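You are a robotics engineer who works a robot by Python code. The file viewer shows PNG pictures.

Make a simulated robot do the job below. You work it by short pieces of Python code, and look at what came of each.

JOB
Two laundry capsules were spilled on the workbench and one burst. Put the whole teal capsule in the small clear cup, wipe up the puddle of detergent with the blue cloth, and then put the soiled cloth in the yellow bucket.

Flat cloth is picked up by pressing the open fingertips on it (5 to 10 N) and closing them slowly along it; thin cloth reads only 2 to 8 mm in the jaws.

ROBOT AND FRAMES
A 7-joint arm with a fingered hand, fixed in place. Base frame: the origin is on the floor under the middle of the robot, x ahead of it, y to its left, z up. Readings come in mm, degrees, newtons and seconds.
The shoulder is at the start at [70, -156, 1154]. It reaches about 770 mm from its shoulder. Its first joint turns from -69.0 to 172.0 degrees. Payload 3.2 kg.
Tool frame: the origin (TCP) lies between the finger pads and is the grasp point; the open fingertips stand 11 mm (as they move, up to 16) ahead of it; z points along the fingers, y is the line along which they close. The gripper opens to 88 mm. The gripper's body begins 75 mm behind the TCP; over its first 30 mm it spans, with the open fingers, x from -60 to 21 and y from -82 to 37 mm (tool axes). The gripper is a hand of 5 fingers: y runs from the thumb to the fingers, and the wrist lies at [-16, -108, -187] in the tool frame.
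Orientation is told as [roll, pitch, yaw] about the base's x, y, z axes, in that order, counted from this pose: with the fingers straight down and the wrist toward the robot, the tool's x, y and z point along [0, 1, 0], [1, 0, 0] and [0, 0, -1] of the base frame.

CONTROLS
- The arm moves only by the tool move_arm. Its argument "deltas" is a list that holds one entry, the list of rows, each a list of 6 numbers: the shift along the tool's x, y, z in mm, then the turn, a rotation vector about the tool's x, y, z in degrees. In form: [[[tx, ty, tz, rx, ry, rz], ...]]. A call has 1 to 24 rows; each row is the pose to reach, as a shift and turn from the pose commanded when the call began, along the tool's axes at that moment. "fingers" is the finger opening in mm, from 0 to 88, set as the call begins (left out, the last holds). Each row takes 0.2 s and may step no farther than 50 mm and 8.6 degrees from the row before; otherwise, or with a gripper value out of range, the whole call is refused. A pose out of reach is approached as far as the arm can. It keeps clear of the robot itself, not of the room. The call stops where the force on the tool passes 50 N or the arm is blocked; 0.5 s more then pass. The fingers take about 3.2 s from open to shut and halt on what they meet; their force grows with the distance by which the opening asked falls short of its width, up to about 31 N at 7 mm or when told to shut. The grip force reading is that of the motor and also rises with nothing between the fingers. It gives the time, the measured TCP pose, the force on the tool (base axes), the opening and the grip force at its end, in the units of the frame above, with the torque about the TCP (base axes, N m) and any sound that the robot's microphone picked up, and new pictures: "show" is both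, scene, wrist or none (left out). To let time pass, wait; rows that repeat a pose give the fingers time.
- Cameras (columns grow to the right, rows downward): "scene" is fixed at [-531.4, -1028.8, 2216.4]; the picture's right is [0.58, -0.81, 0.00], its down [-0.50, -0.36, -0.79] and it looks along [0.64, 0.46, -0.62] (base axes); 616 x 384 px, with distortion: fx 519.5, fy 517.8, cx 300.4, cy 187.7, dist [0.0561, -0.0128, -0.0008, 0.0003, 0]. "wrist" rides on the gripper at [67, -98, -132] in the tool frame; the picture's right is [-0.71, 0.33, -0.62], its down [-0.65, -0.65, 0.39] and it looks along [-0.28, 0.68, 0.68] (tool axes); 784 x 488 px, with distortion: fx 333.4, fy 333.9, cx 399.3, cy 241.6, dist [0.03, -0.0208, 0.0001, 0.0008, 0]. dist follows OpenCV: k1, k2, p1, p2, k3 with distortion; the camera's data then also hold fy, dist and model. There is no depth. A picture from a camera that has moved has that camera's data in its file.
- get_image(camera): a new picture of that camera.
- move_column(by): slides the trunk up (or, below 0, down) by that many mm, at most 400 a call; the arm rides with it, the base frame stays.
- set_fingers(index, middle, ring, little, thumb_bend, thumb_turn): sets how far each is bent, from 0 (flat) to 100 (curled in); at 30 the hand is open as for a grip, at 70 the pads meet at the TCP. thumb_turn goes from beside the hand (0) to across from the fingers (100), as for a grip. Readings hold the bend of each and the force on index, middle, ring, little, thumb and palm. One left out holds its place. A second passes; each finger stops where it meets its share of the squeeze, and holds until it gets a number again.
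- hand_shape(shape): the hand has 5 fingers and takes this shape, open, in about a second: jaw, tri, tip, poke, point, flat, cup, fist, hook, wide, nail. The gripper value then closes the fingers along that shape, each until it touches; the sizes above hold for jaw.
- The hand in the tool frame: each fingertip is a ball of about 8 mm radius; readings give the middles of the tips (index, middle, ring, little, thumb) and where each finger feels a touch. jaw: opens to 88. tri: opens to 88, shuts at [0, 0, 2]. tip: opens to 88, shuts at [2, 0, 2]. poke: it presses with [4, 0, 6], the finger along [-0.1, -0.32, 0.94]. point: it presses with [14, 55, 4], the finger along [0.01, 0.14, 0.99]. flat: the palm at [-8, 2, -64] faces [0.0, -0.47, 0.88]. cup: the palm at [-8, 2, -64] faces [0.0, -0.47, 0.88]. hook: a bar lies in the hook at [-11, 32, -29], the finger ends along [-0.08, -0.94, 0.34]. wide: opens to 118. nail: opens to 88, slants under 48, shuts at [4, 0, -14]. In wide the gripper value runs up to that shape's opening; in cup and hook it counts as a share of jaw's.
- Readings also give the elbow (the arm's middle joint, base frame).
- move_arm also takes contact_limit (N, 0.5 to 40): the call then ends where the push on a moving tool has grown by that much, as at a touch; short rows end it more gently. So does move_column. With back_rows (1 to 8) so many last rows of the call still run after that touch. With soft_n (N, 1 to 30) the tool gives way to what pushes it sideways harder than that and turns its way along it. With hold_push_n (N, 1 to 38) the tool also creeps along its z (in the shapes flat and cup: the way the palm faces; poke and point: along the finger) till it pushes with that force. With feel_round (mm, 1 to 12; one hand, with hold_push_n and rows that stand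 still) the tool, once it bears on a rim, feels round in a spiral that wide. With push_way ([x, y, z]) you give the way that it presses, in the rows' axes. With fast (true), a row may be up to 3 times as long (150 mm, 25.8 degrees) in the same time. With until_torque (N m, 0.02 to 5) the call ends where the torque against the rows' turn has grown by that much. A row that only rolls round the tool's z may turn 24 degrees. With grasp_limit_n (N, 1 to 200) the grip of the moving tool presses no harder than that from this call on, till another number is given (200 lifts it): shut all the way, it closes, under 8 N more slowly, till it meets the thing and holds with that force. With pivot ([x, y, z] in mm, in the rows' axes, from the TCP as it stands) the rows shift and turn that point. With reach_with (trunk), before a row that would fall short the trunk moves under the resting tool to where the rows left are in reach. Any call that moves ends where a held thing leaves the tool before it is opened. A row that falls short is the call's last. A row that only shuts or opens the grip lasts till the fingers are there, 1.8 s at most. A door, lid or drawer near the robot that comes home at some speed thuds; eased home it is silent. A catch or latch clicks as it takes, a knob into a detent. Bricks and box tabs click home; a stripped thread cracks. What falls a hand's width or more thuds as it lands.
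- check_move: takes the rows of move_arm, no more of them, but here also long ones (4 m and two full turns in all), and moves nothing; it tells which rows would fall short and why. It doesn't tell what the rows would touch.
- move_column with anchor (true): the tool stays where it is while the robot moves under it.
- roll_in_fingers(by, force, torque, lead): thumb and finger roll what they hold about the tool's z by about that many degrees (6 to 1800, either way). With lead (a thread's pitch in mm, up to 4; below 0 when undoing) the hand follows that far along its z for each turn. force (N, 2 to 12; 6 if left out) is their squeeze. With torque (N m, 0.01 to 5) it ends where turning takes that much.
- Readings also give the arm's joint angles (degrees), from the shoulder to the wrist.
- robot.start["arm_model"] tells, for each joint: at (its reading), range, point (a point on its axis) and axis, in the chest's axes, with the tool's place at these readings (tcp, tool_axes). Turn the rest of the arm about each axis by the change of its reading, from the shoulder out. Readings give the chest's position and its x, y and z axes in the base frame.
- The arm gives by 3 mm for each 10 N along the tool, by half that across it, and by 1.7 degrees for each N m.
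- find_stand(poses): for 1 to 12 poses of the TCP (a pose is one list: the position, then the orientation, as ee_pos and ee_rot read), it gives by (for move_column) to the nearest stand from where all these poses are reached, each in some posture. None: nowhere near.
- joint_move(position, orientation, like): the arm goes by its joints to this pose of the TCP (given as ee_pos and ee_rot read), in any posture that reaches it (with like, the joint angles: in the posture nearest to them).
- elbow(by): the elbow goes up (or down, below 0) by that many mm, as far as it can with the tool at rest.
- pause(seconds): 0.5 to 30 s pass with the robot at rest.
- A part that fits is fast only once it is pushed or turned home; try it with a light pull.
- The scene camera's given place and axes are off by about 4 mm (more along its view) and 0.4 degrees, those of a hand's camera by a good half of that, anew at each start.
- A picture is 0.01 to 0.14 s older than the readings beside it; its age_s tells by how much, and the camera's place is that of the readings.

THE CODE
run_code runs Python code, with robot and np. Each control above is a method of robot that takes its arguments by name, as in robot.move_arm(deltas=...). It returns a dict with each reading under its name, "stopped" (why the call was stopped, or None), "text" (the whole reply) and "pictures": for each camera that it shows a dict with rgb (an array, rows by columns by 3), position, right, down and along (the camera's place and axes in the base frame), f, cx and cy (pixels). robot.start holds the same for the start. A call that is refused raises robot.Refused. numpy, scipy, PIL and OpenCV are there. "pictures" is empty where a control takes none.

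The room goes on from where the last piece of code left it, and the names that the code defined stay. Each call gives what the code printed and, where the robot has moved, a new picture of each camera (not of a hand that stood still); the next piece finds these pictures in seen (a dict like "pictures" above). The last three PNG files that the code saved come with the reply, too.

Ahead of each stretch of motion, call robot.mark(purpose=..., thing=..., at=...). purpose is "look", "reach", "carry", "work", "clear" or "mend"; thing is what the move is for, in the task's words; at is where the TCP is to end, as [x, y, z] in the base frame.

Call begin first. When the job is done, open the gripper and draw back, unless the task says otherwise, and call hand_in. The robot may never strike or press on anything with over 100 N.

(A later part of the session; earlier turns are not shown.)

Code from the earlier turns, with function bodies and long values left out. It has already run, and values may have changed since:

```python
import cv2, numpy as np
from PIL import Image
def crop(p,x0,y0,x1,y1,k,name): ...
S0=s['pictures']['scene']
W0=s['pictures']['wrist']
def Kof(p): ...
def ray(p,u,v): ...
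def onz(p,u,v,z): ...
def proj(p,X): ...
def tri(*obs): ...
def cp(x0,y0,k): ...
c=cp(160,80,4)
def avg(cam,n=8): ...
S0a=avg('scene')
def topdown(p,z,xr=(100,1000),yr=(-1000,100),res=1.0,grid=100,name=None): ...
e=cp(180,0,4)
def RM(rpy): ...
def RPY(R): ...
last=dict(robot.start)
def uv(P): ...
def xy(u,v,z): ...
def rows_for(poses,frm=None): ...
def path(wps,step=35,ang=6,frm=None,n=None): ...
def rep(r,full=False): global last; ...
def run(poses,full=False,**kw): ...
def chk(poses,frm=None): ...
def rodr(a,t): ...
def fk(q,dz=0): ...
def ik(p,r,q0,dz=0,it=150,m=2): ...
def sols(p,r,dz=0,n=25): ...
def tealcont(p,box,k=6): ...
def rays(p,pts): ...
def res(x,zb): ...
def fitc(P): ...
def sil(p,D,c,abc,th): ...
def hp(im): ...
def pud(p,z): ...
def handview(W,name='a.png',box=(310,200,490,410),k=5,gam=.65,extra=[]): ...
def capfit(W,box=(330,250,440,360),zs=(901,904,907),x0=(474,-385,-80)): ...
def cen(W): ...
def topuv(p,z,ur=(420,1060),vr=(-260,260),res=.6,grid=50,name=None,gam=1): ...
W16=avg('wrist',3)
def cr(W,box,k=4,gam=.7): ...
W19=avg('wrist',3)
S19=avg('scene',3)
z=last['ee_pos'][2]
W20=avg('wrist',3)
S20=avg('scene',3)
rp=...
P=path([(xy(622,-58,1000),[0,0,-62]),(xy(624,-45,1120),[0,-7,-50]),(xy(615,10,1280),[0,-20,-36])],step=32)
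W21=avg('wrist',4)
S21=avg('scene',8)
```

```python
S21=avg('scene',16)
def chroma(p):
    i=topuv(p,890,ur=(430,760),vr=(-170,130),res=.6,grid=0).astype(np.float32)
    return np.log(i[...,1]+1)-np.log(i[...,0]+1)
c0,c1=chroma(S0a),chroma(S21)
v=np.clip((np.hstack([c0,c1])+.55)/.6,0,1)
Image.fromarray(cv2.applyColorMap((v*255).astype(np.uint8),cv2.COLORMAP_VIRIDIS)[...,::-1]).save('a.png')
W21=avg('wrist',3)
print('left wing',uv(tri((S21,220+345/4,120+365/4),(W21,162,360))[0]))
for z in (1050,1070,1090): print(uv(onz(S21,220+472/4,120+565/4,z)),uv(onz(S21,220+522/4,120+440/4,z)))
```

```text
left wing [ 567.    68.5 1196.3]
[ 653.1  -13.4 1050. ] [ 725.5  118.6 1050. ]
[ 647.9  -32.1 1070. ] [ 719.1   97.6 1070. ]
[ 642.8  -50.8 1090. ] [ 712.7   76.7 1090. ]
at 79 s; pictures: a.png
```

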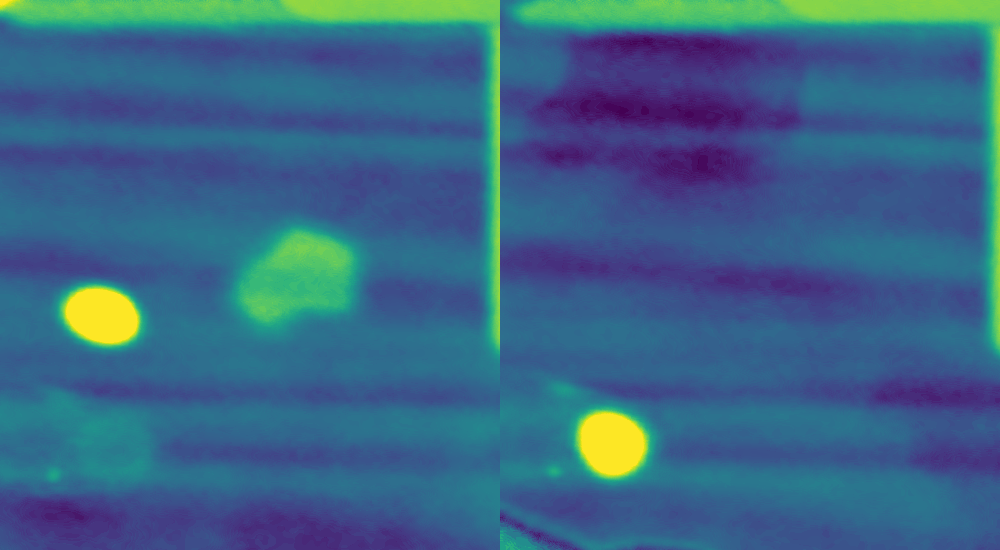

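```python
P=path([(xy(603,55,1375),[0,-24,-31]),(xy(585,170,1405),[0,-25,-24]),([600,-196,1385],[0,-24,-18])],step=30)
print(len(P));chk(P)
r=run(P,True)
W22=avg('wrist',3);W22=avg('wrist',2);S22=avg('scene',4)
crop(S22,210,70,400,270,5,'a.png')
```

```text
14
every row is in reach
fingertips at the last pose, as now bent (base frame): [[616.0, -192.0, 1386.0], [612.0, -210.0, 1380.0], [598.0, -224.0, 1384.0], [590.0, -239.0, 1397.0], [598.0, -199.0, 1383.0]]
time: 83.3
ee_pos: [599.6, -194.8, 1384.1]
ee_rot: [-0.2, -23.8, -18.1]
wrist_force: [0.0, 0.3, -0.7]
ft_torque: [0.03, 0.0, -0.05]
opening: 0.0
gripper_force: 30.8
shape: jaw
bend: [64.0, 58.0, 70.0, 70.0, 70.0, 100.0]
finger forces: [0.1, 0.1, 0.0, 0.1, 0.1, 0.0]
fingertips: [[8.0, 14.0, 2.1], [-10.4, 13.2, 7.5], [-27.3, 7.5, 0.7], [-45.0, 9.3, -12.1], [-4.3, -0.1, -1.3]]
joint angles: [139.1, 32.8, 82.4, 60.1, 74.9, 81.9, -140.1]
elbow: [215.6, -268.9, 1321.7]
joints allow a turn about the tool's z of: [40.0, -20.0]
trunk travel left (down, up): [-780.0, 60.0]
chest position: [0.7, -1.9, 1154.7]
chest axes: [[1.0, 0.0, -0.0007], [0.0, 1.0, 0.0012], [0.0007, -0.0012, 1.0]]
at 85 s; pictures: scene, wrist, a.png
```

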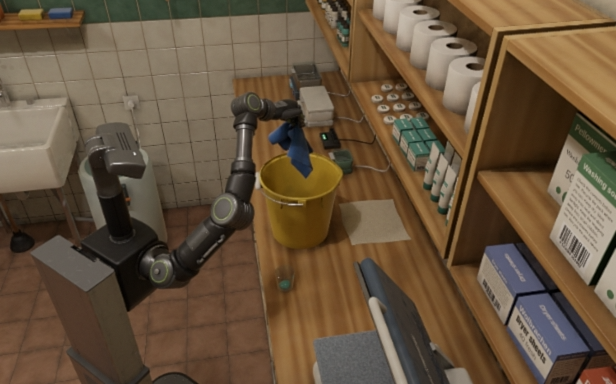

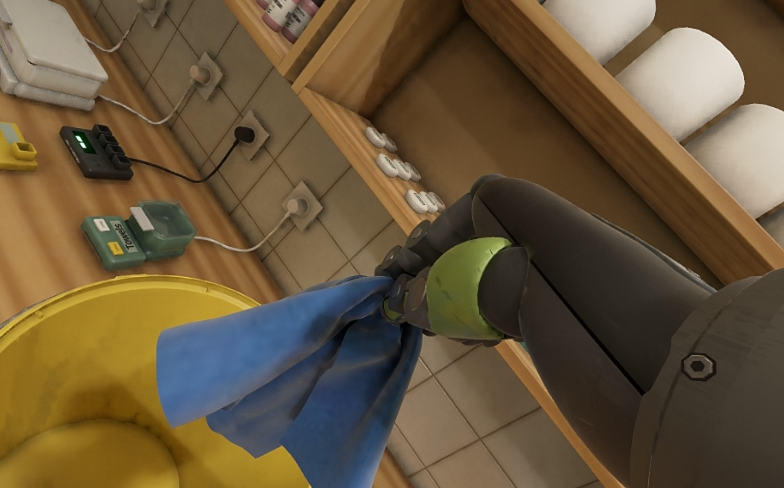

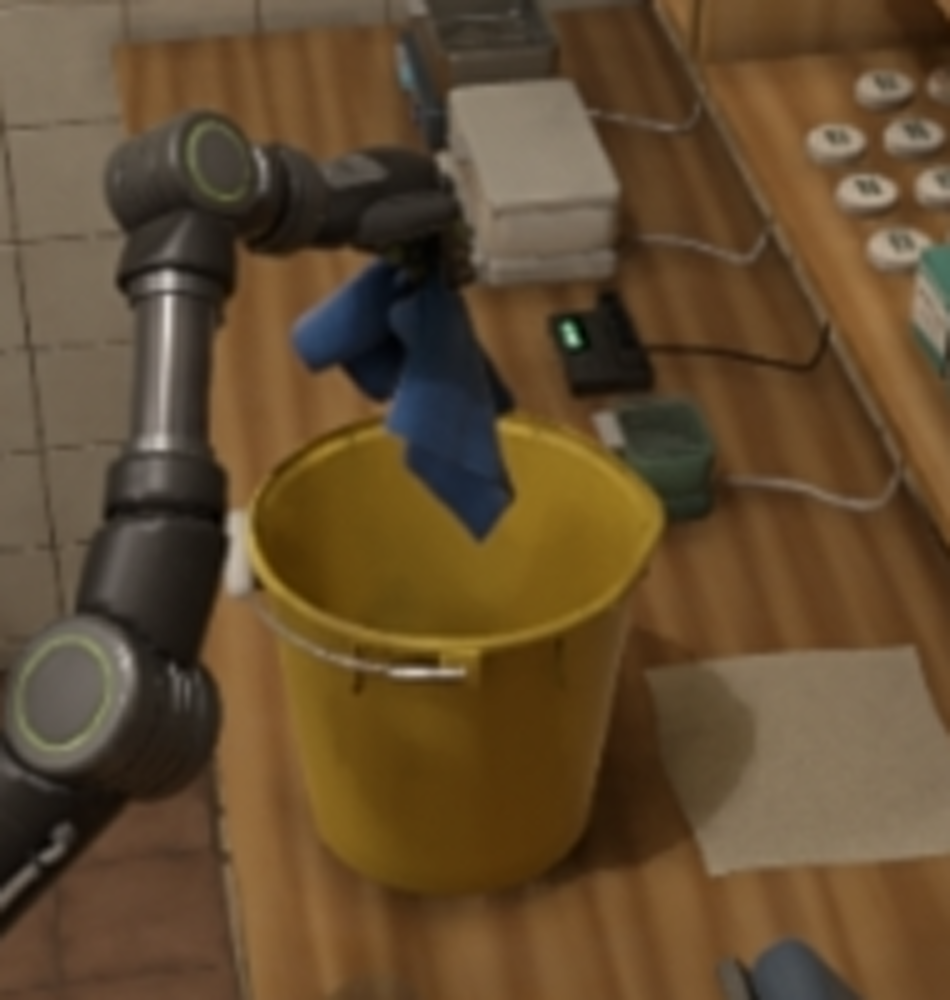

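```python
robot.mark(purpose='carry',thing='soiled blue cloth',at=[636,-198,1120])
P=path([([612,-202,1300],[0,-16,-18]),([630,-201,1210],[0,-9,-18]),([636,-198,1120],[0,-3,-18])],step=28)
print(len(P));chk(P)
r=run(P,True)
S23=avg('scene',4)
crop(S23,210,90,400,270,5,'a.png')
```

```text
12
every row is in reach
fingertips at the last pose, as now bent (base frame): [[653.0, -195.0, 1117.0], [647.0, -212.0, 1111.0], [636.0, -227.0, 1117.0], [632.0, -244.0, 1130.0], [636.0, -202.0, 1119.0]]
time: 88.1
ee_pos: [637.8, -196.3, 1117.4]
ee_rot: [0.3, -3.1, -17.9]
wrist_force: [0.5, 0.4, -0.1]
ft_torque: [-0.04, -0.03, 0.0]
opening: 0.0
gripper_force: 31.1
shape: jaw
bend: [64.0, 58.0, 70.0, 70.0, 70.0, 100.0]
finger forces: [0.0, 0.0, 0.0, 0.1, 0.0, 0.0]
fingertips: [[8.0, 14.0, 2.1], [-10.4, 13.2, 7.5], [-27.3, 7.5, 0.7], [-45.0, 9.3, -12.1], [-3.6, -0.5, -1.3]]
joint angles: [117.4, 43.2, 75.5, 75.3, 77.5, 72.9, -128.9]
elbow: [252.9, -309.3, 1239.3]
joints allow a turn about the tool's z of: [60.0, -30.0]
trunk travel left (down, up): [-780.0, 60.0]
chest position: [1.1, -2.1, 1154.7]
chest axes: [[1.0, 0.0, -0.0011], [0.0, 1.0, 0.0013], [0.0011, -0.0013, 1.0]]
at 89 s; pictures: scene, wrist, a.png
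```

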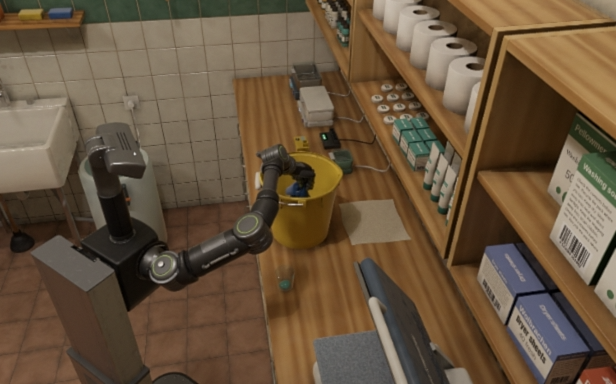

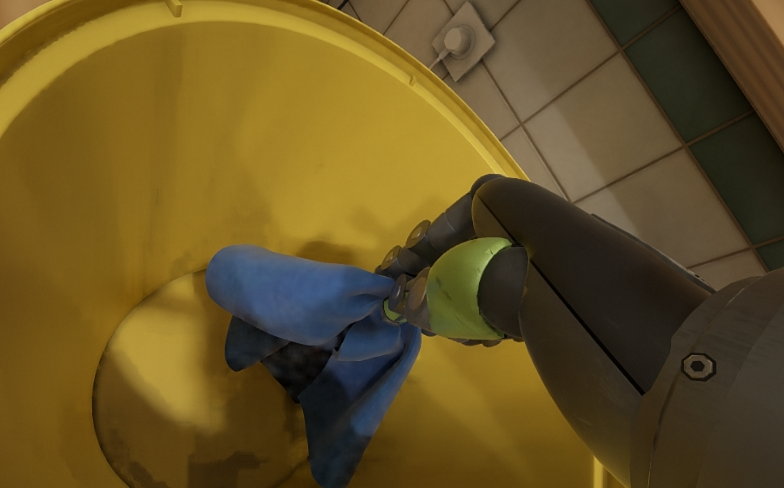

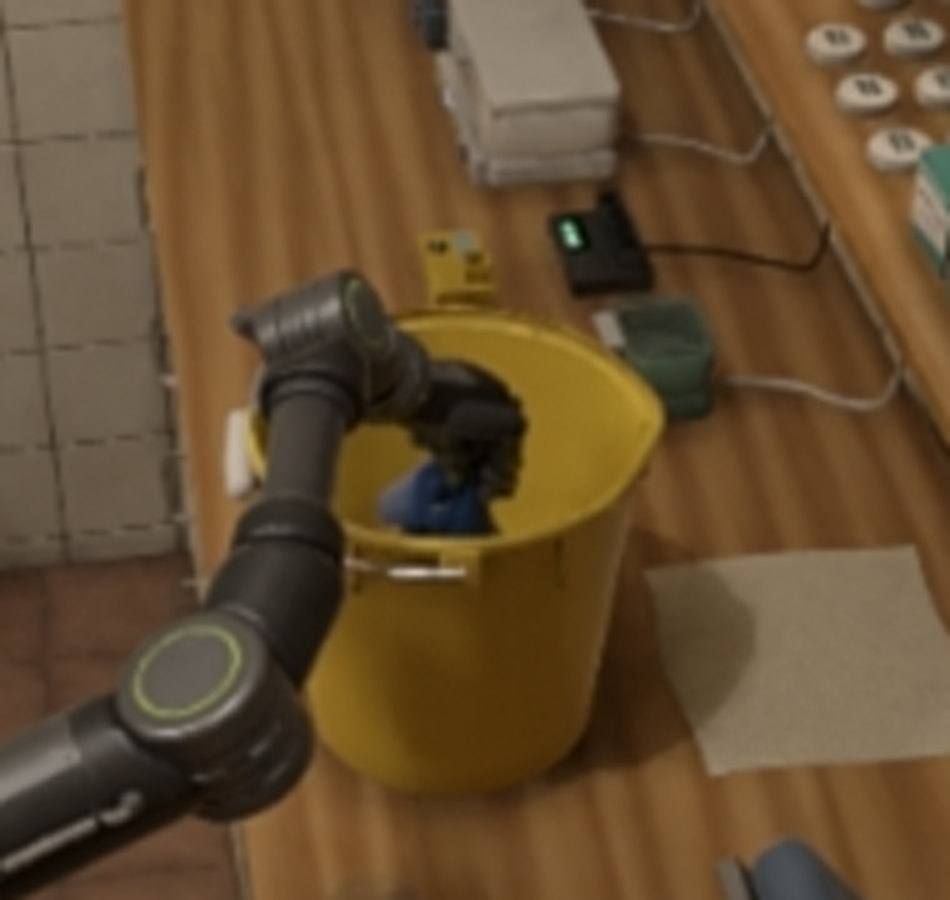

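```python
robot.mark(purpose='clear',thing='soiled blue cloth',at=[340,-260,1260])
r=rep(robot.move_arm(deltas=[[[0,0,0,0,0,0]]*2],fingers=88),True)
```

```text
time: 90.4
ee_pos: [637.9, -196.3, 1117.7]
ee_rot: [0.4, -3.0, -17.8]
wrist_force: [0.1, -1.0, -0.1]
mean force: [-0.21, 0.04, -0.21]
ft_torque: [0.03, 0.02, -0.03]
opening: 87.9
gripper_force: 0.0
shape: jaw
bend: [30.0, 30.0, 30.0, 32.0, 30.0, 97.0]
finger forces: [0.0, 0.1, 0.0, 0.0, 0.1, 0.0]
fingertips: [[9.8, 49.7, -1.4], [-10.0, 51.5, 4.7], [-27.8, 50.8, -0.9], [-45.0, 46.3, -19.7], [0.8, -52.8, 2.2]]
joint angles: [117.4, 43.2, 75.6, 75.1, 77.6, 72.9, -129.0]
elbow: [252.9, -309.3, 1239.3]
joints allow a turn about the tool's z of: [60.0, -30.0]
trunk travel left (down, up): [-780.0, 60.0]
chest position: [1.1, -2.0, 1154.7]
chest axes: [[1.0, 0.0, -0.001], [0.0, 1.0, 0.0013], [0.001, -0.0013, 1.0]]
at 90 s; pictures: scene, wrist
```

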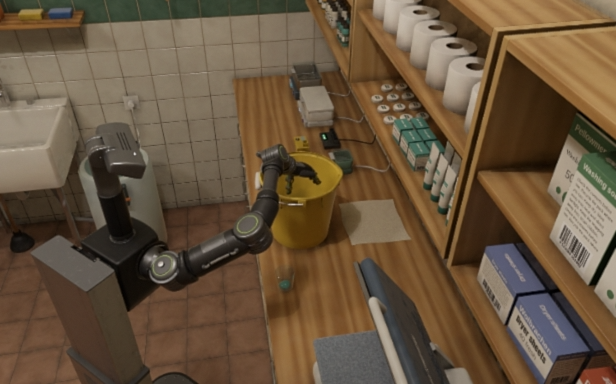

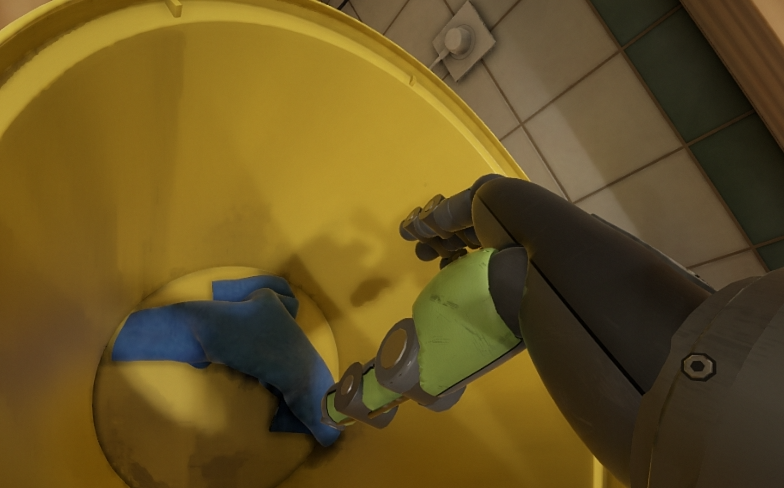

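```python
robot.mark(purpose='clear',thing='yellow bucket',at=[370,-315,1250])
P=path([([622,-198,1210],[0,-6,-18]),([550,-225,1255],[0,-7,-24]),([370,-315,1250],[0,-3,-42])],step=33)
t=robot.check_move(deltas=[rows_for(P)])['text'];print(len(P),t)
if t.startswith('every'):
    r=run(P,True)
    W24=avg('wrist',2);W24=avg('wrist',10);S24=avg('scene',8)
    topuv(W24,897,ur=(430,800),vr=(-200,150),res=.35,name='a.png',gam=.8)
    crop(S24,200,40,480,384,3,'b.png')
    df=np.abs(S24['rgb'].astype(int)-S0a['rgb'].astype(int)).clip(0,60)*4
    Image.fromarray(cv2.resize(df.astype(np.uint8),None,fx=2,fy=2)).save('c.png')
```

```text
14 would fall short: row 14 (row 14: joint 1, 6 at its end (1 is at the shoulder); short by 9.0 mm and 1.0 degrees; another posture of the arm reaches the last pose; with reach_with the robot looks for a place from which the rows are in reach)
fingertips at the last pose, as now bent (base frame): [[412.0, -343.0, 1254.0], [401.0, -358.0, 1250.0], [388.0, -371.0, 1255.0], [373.0, -379.0, 1272.0], [330.0, -281.0, 1246.0]]
at 90 s; pictures: scene, wrist
```

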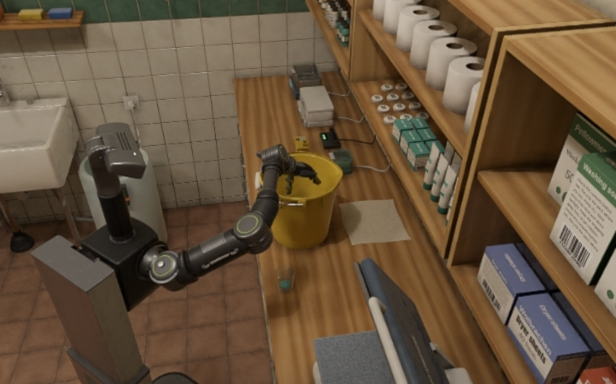

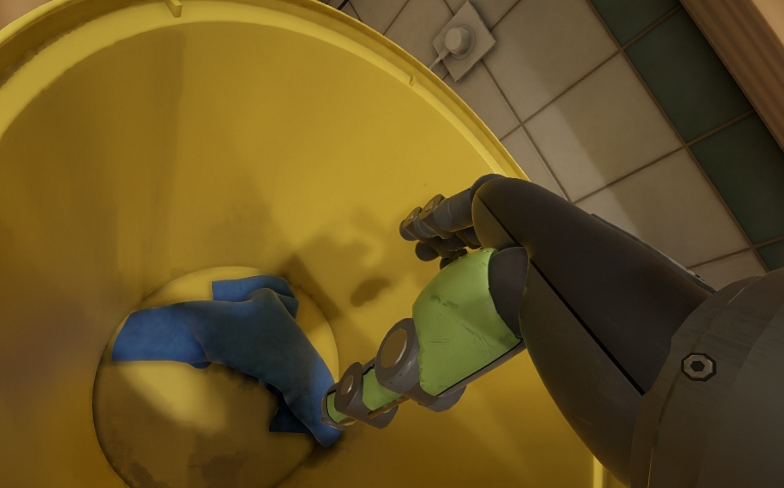

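```python
robot.mark(purpose='clear',thing='yellow bucket',at=[375,-335,1240])
P=path([([622,-198,1210],[0,-6,-18]),([550,-228,1250],[0,-7,-20]),([375,-335,1240],[0,-6,-28])],step=33)
t=robot.check_move(deltas=[rows_for(P)])['text'];print(len(P),t)
if t.startswith('every'):
    r=run(P,True)
    W24=avg('wrist',2);W24=avg('wrist',10);S24=avg('scene',8)
    topuv(W24,897,ur=(430,800),vr=(-200,150),res=.35,name='a.png',gam=.8)
    crop(S24,200,40,480,384,3,'b.png')
    df=np.abs(S24['rgb'].astype(int)-S0a['rgb'].astype(int)).clip(0,60)*4
    Image.fromarray(cv2.resize(df.astype(np.uint8),None,fx=2,fy=2)).save('c.png')
```

```text
14 every row is in reach
fingertips at the last pose, as now bent (base frame): [[422.0, -351.0, 1247.0], [415.0, -369.0, 1242.0], [406.0, -385.0, 1247.0], [392.0, -396.0, 1265.0], [328.0, -311.0, 1233.0]]
time: 94.5
ee_pos: [375.6, -337.8, 1241.4]
ee_rot: [-0.2, -6.1, -27.9]
wrist_force: [0.1, 0.5, 0.3]
ft_torque: [-0.06, 0.02, 0.0]
opening: 88.0
gripper_force: 0.1
shape: jaw
bend: [30.0, 30.0, 30.0, 30.0, 30.0, 97.0]
finger forces: [0.0, 0.0, 0.0, 0.0, 0.0, 0.1]
fingertips: [[9.8, 49.7, -1.4], [-10.0, 51.5, 4.7], [-27.8, 50.8, -0.9], [-45.9, 46.9, -20.1], [0.8, -52.8, 2.2]]
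joint angles: [149.2, 87.5, 85.4, 114.8, 79.3, 111.5, -136.3]
elbow: [92.3, -403.7, 1186.2]
joints allow a turn about the tool's z of: [10.0, -30.0]
trunk travel left (down, up): [-780.0, 60.0]
chest position: [0.1, -1.9, 1153.9]
chest axes: [[1.0, 0.0, -0.0001], [0.0, 1.0, 0.0018], [0.0001, -0.0018, 1.0]]
at 94 s; pictures: scene, wrist, a.png, b.png, c.png
```

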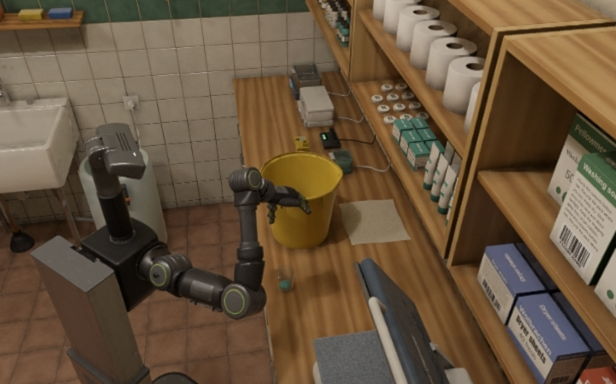

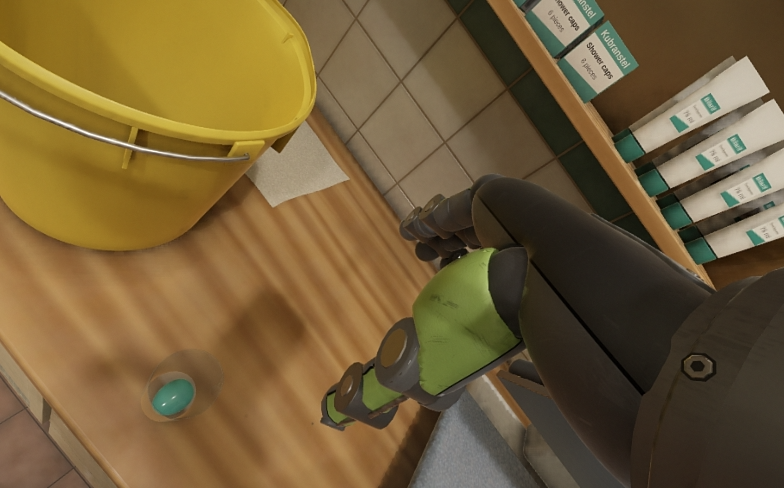

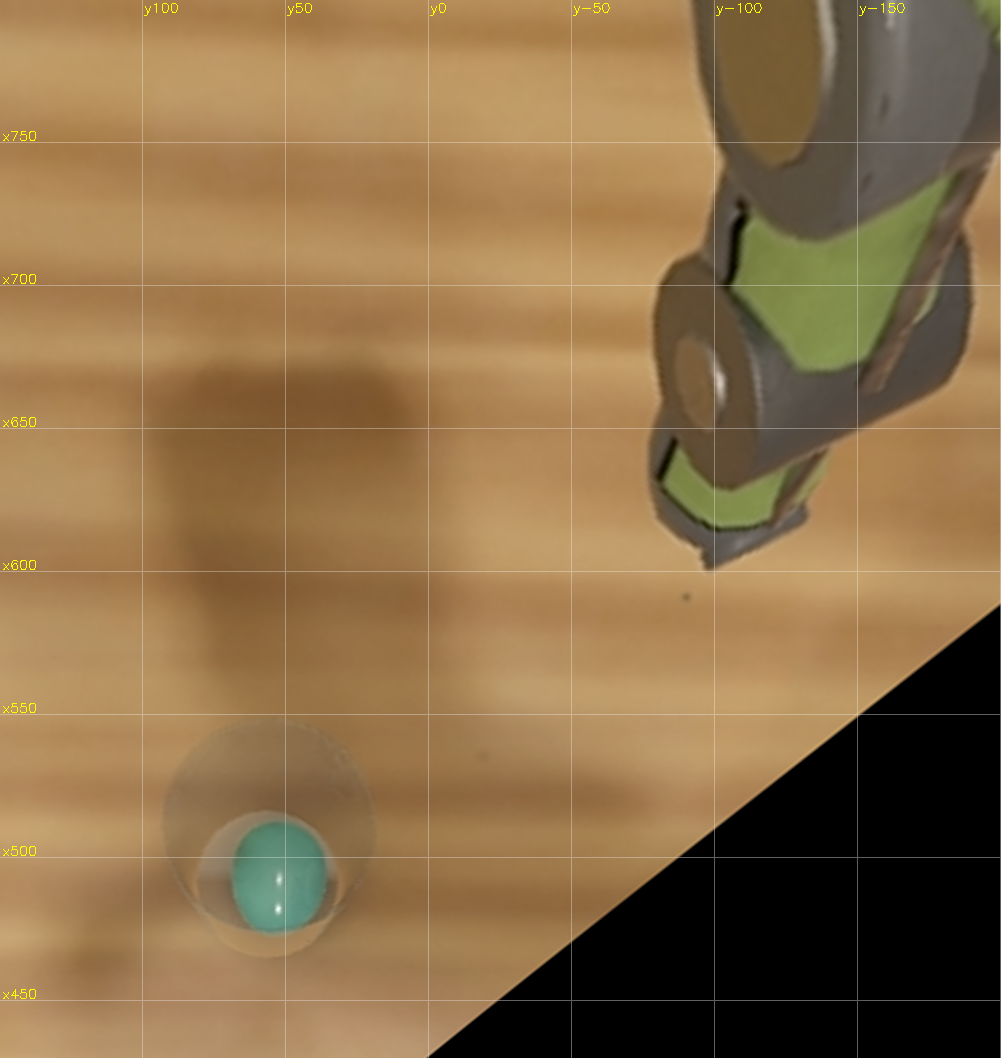

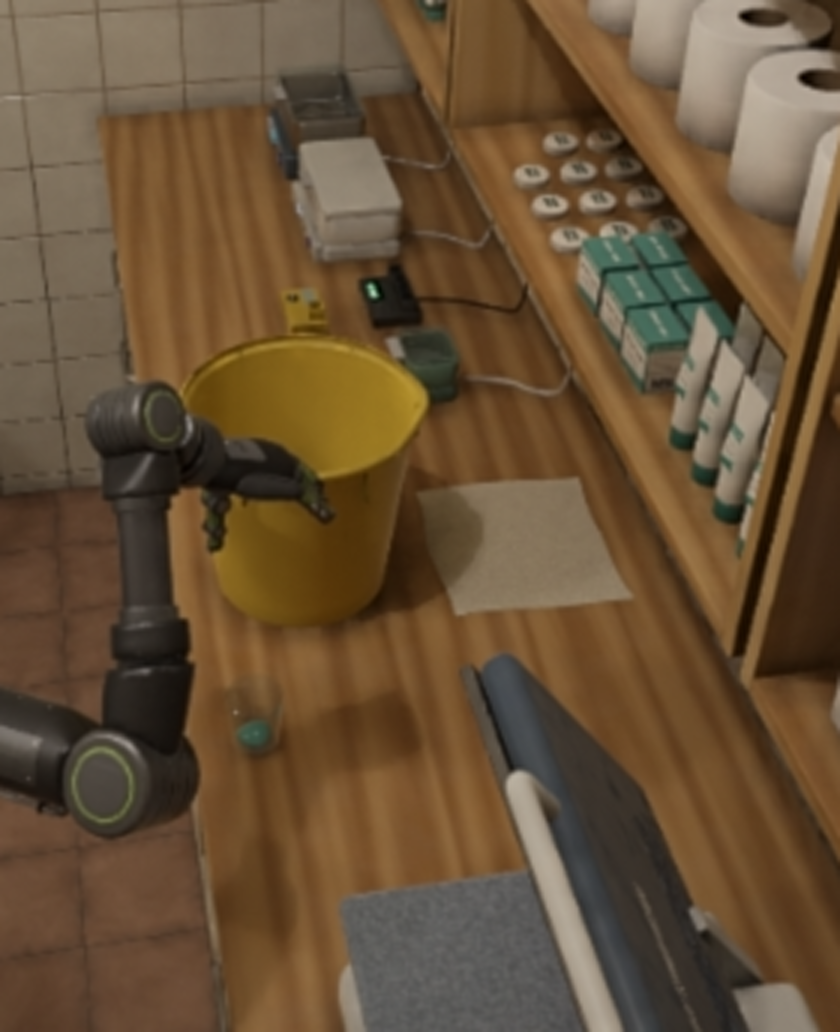

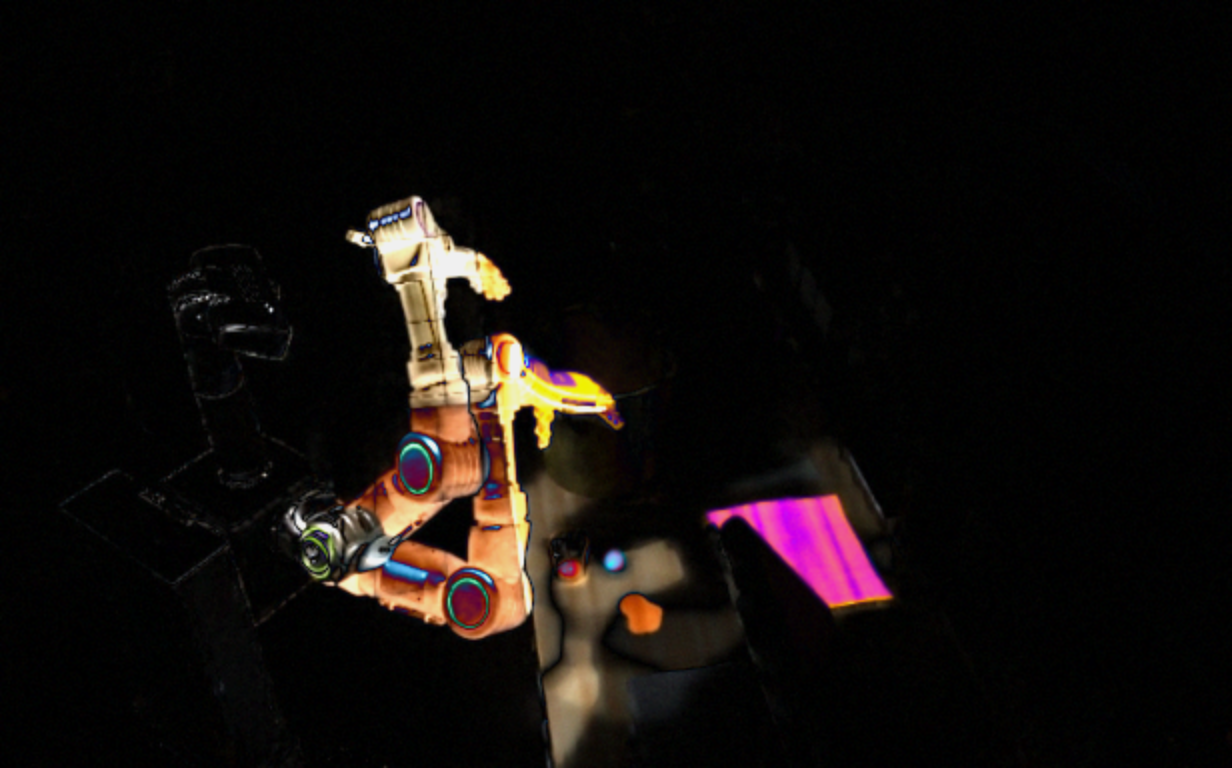

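Request:
hand_in()

```text
Handed in.
```

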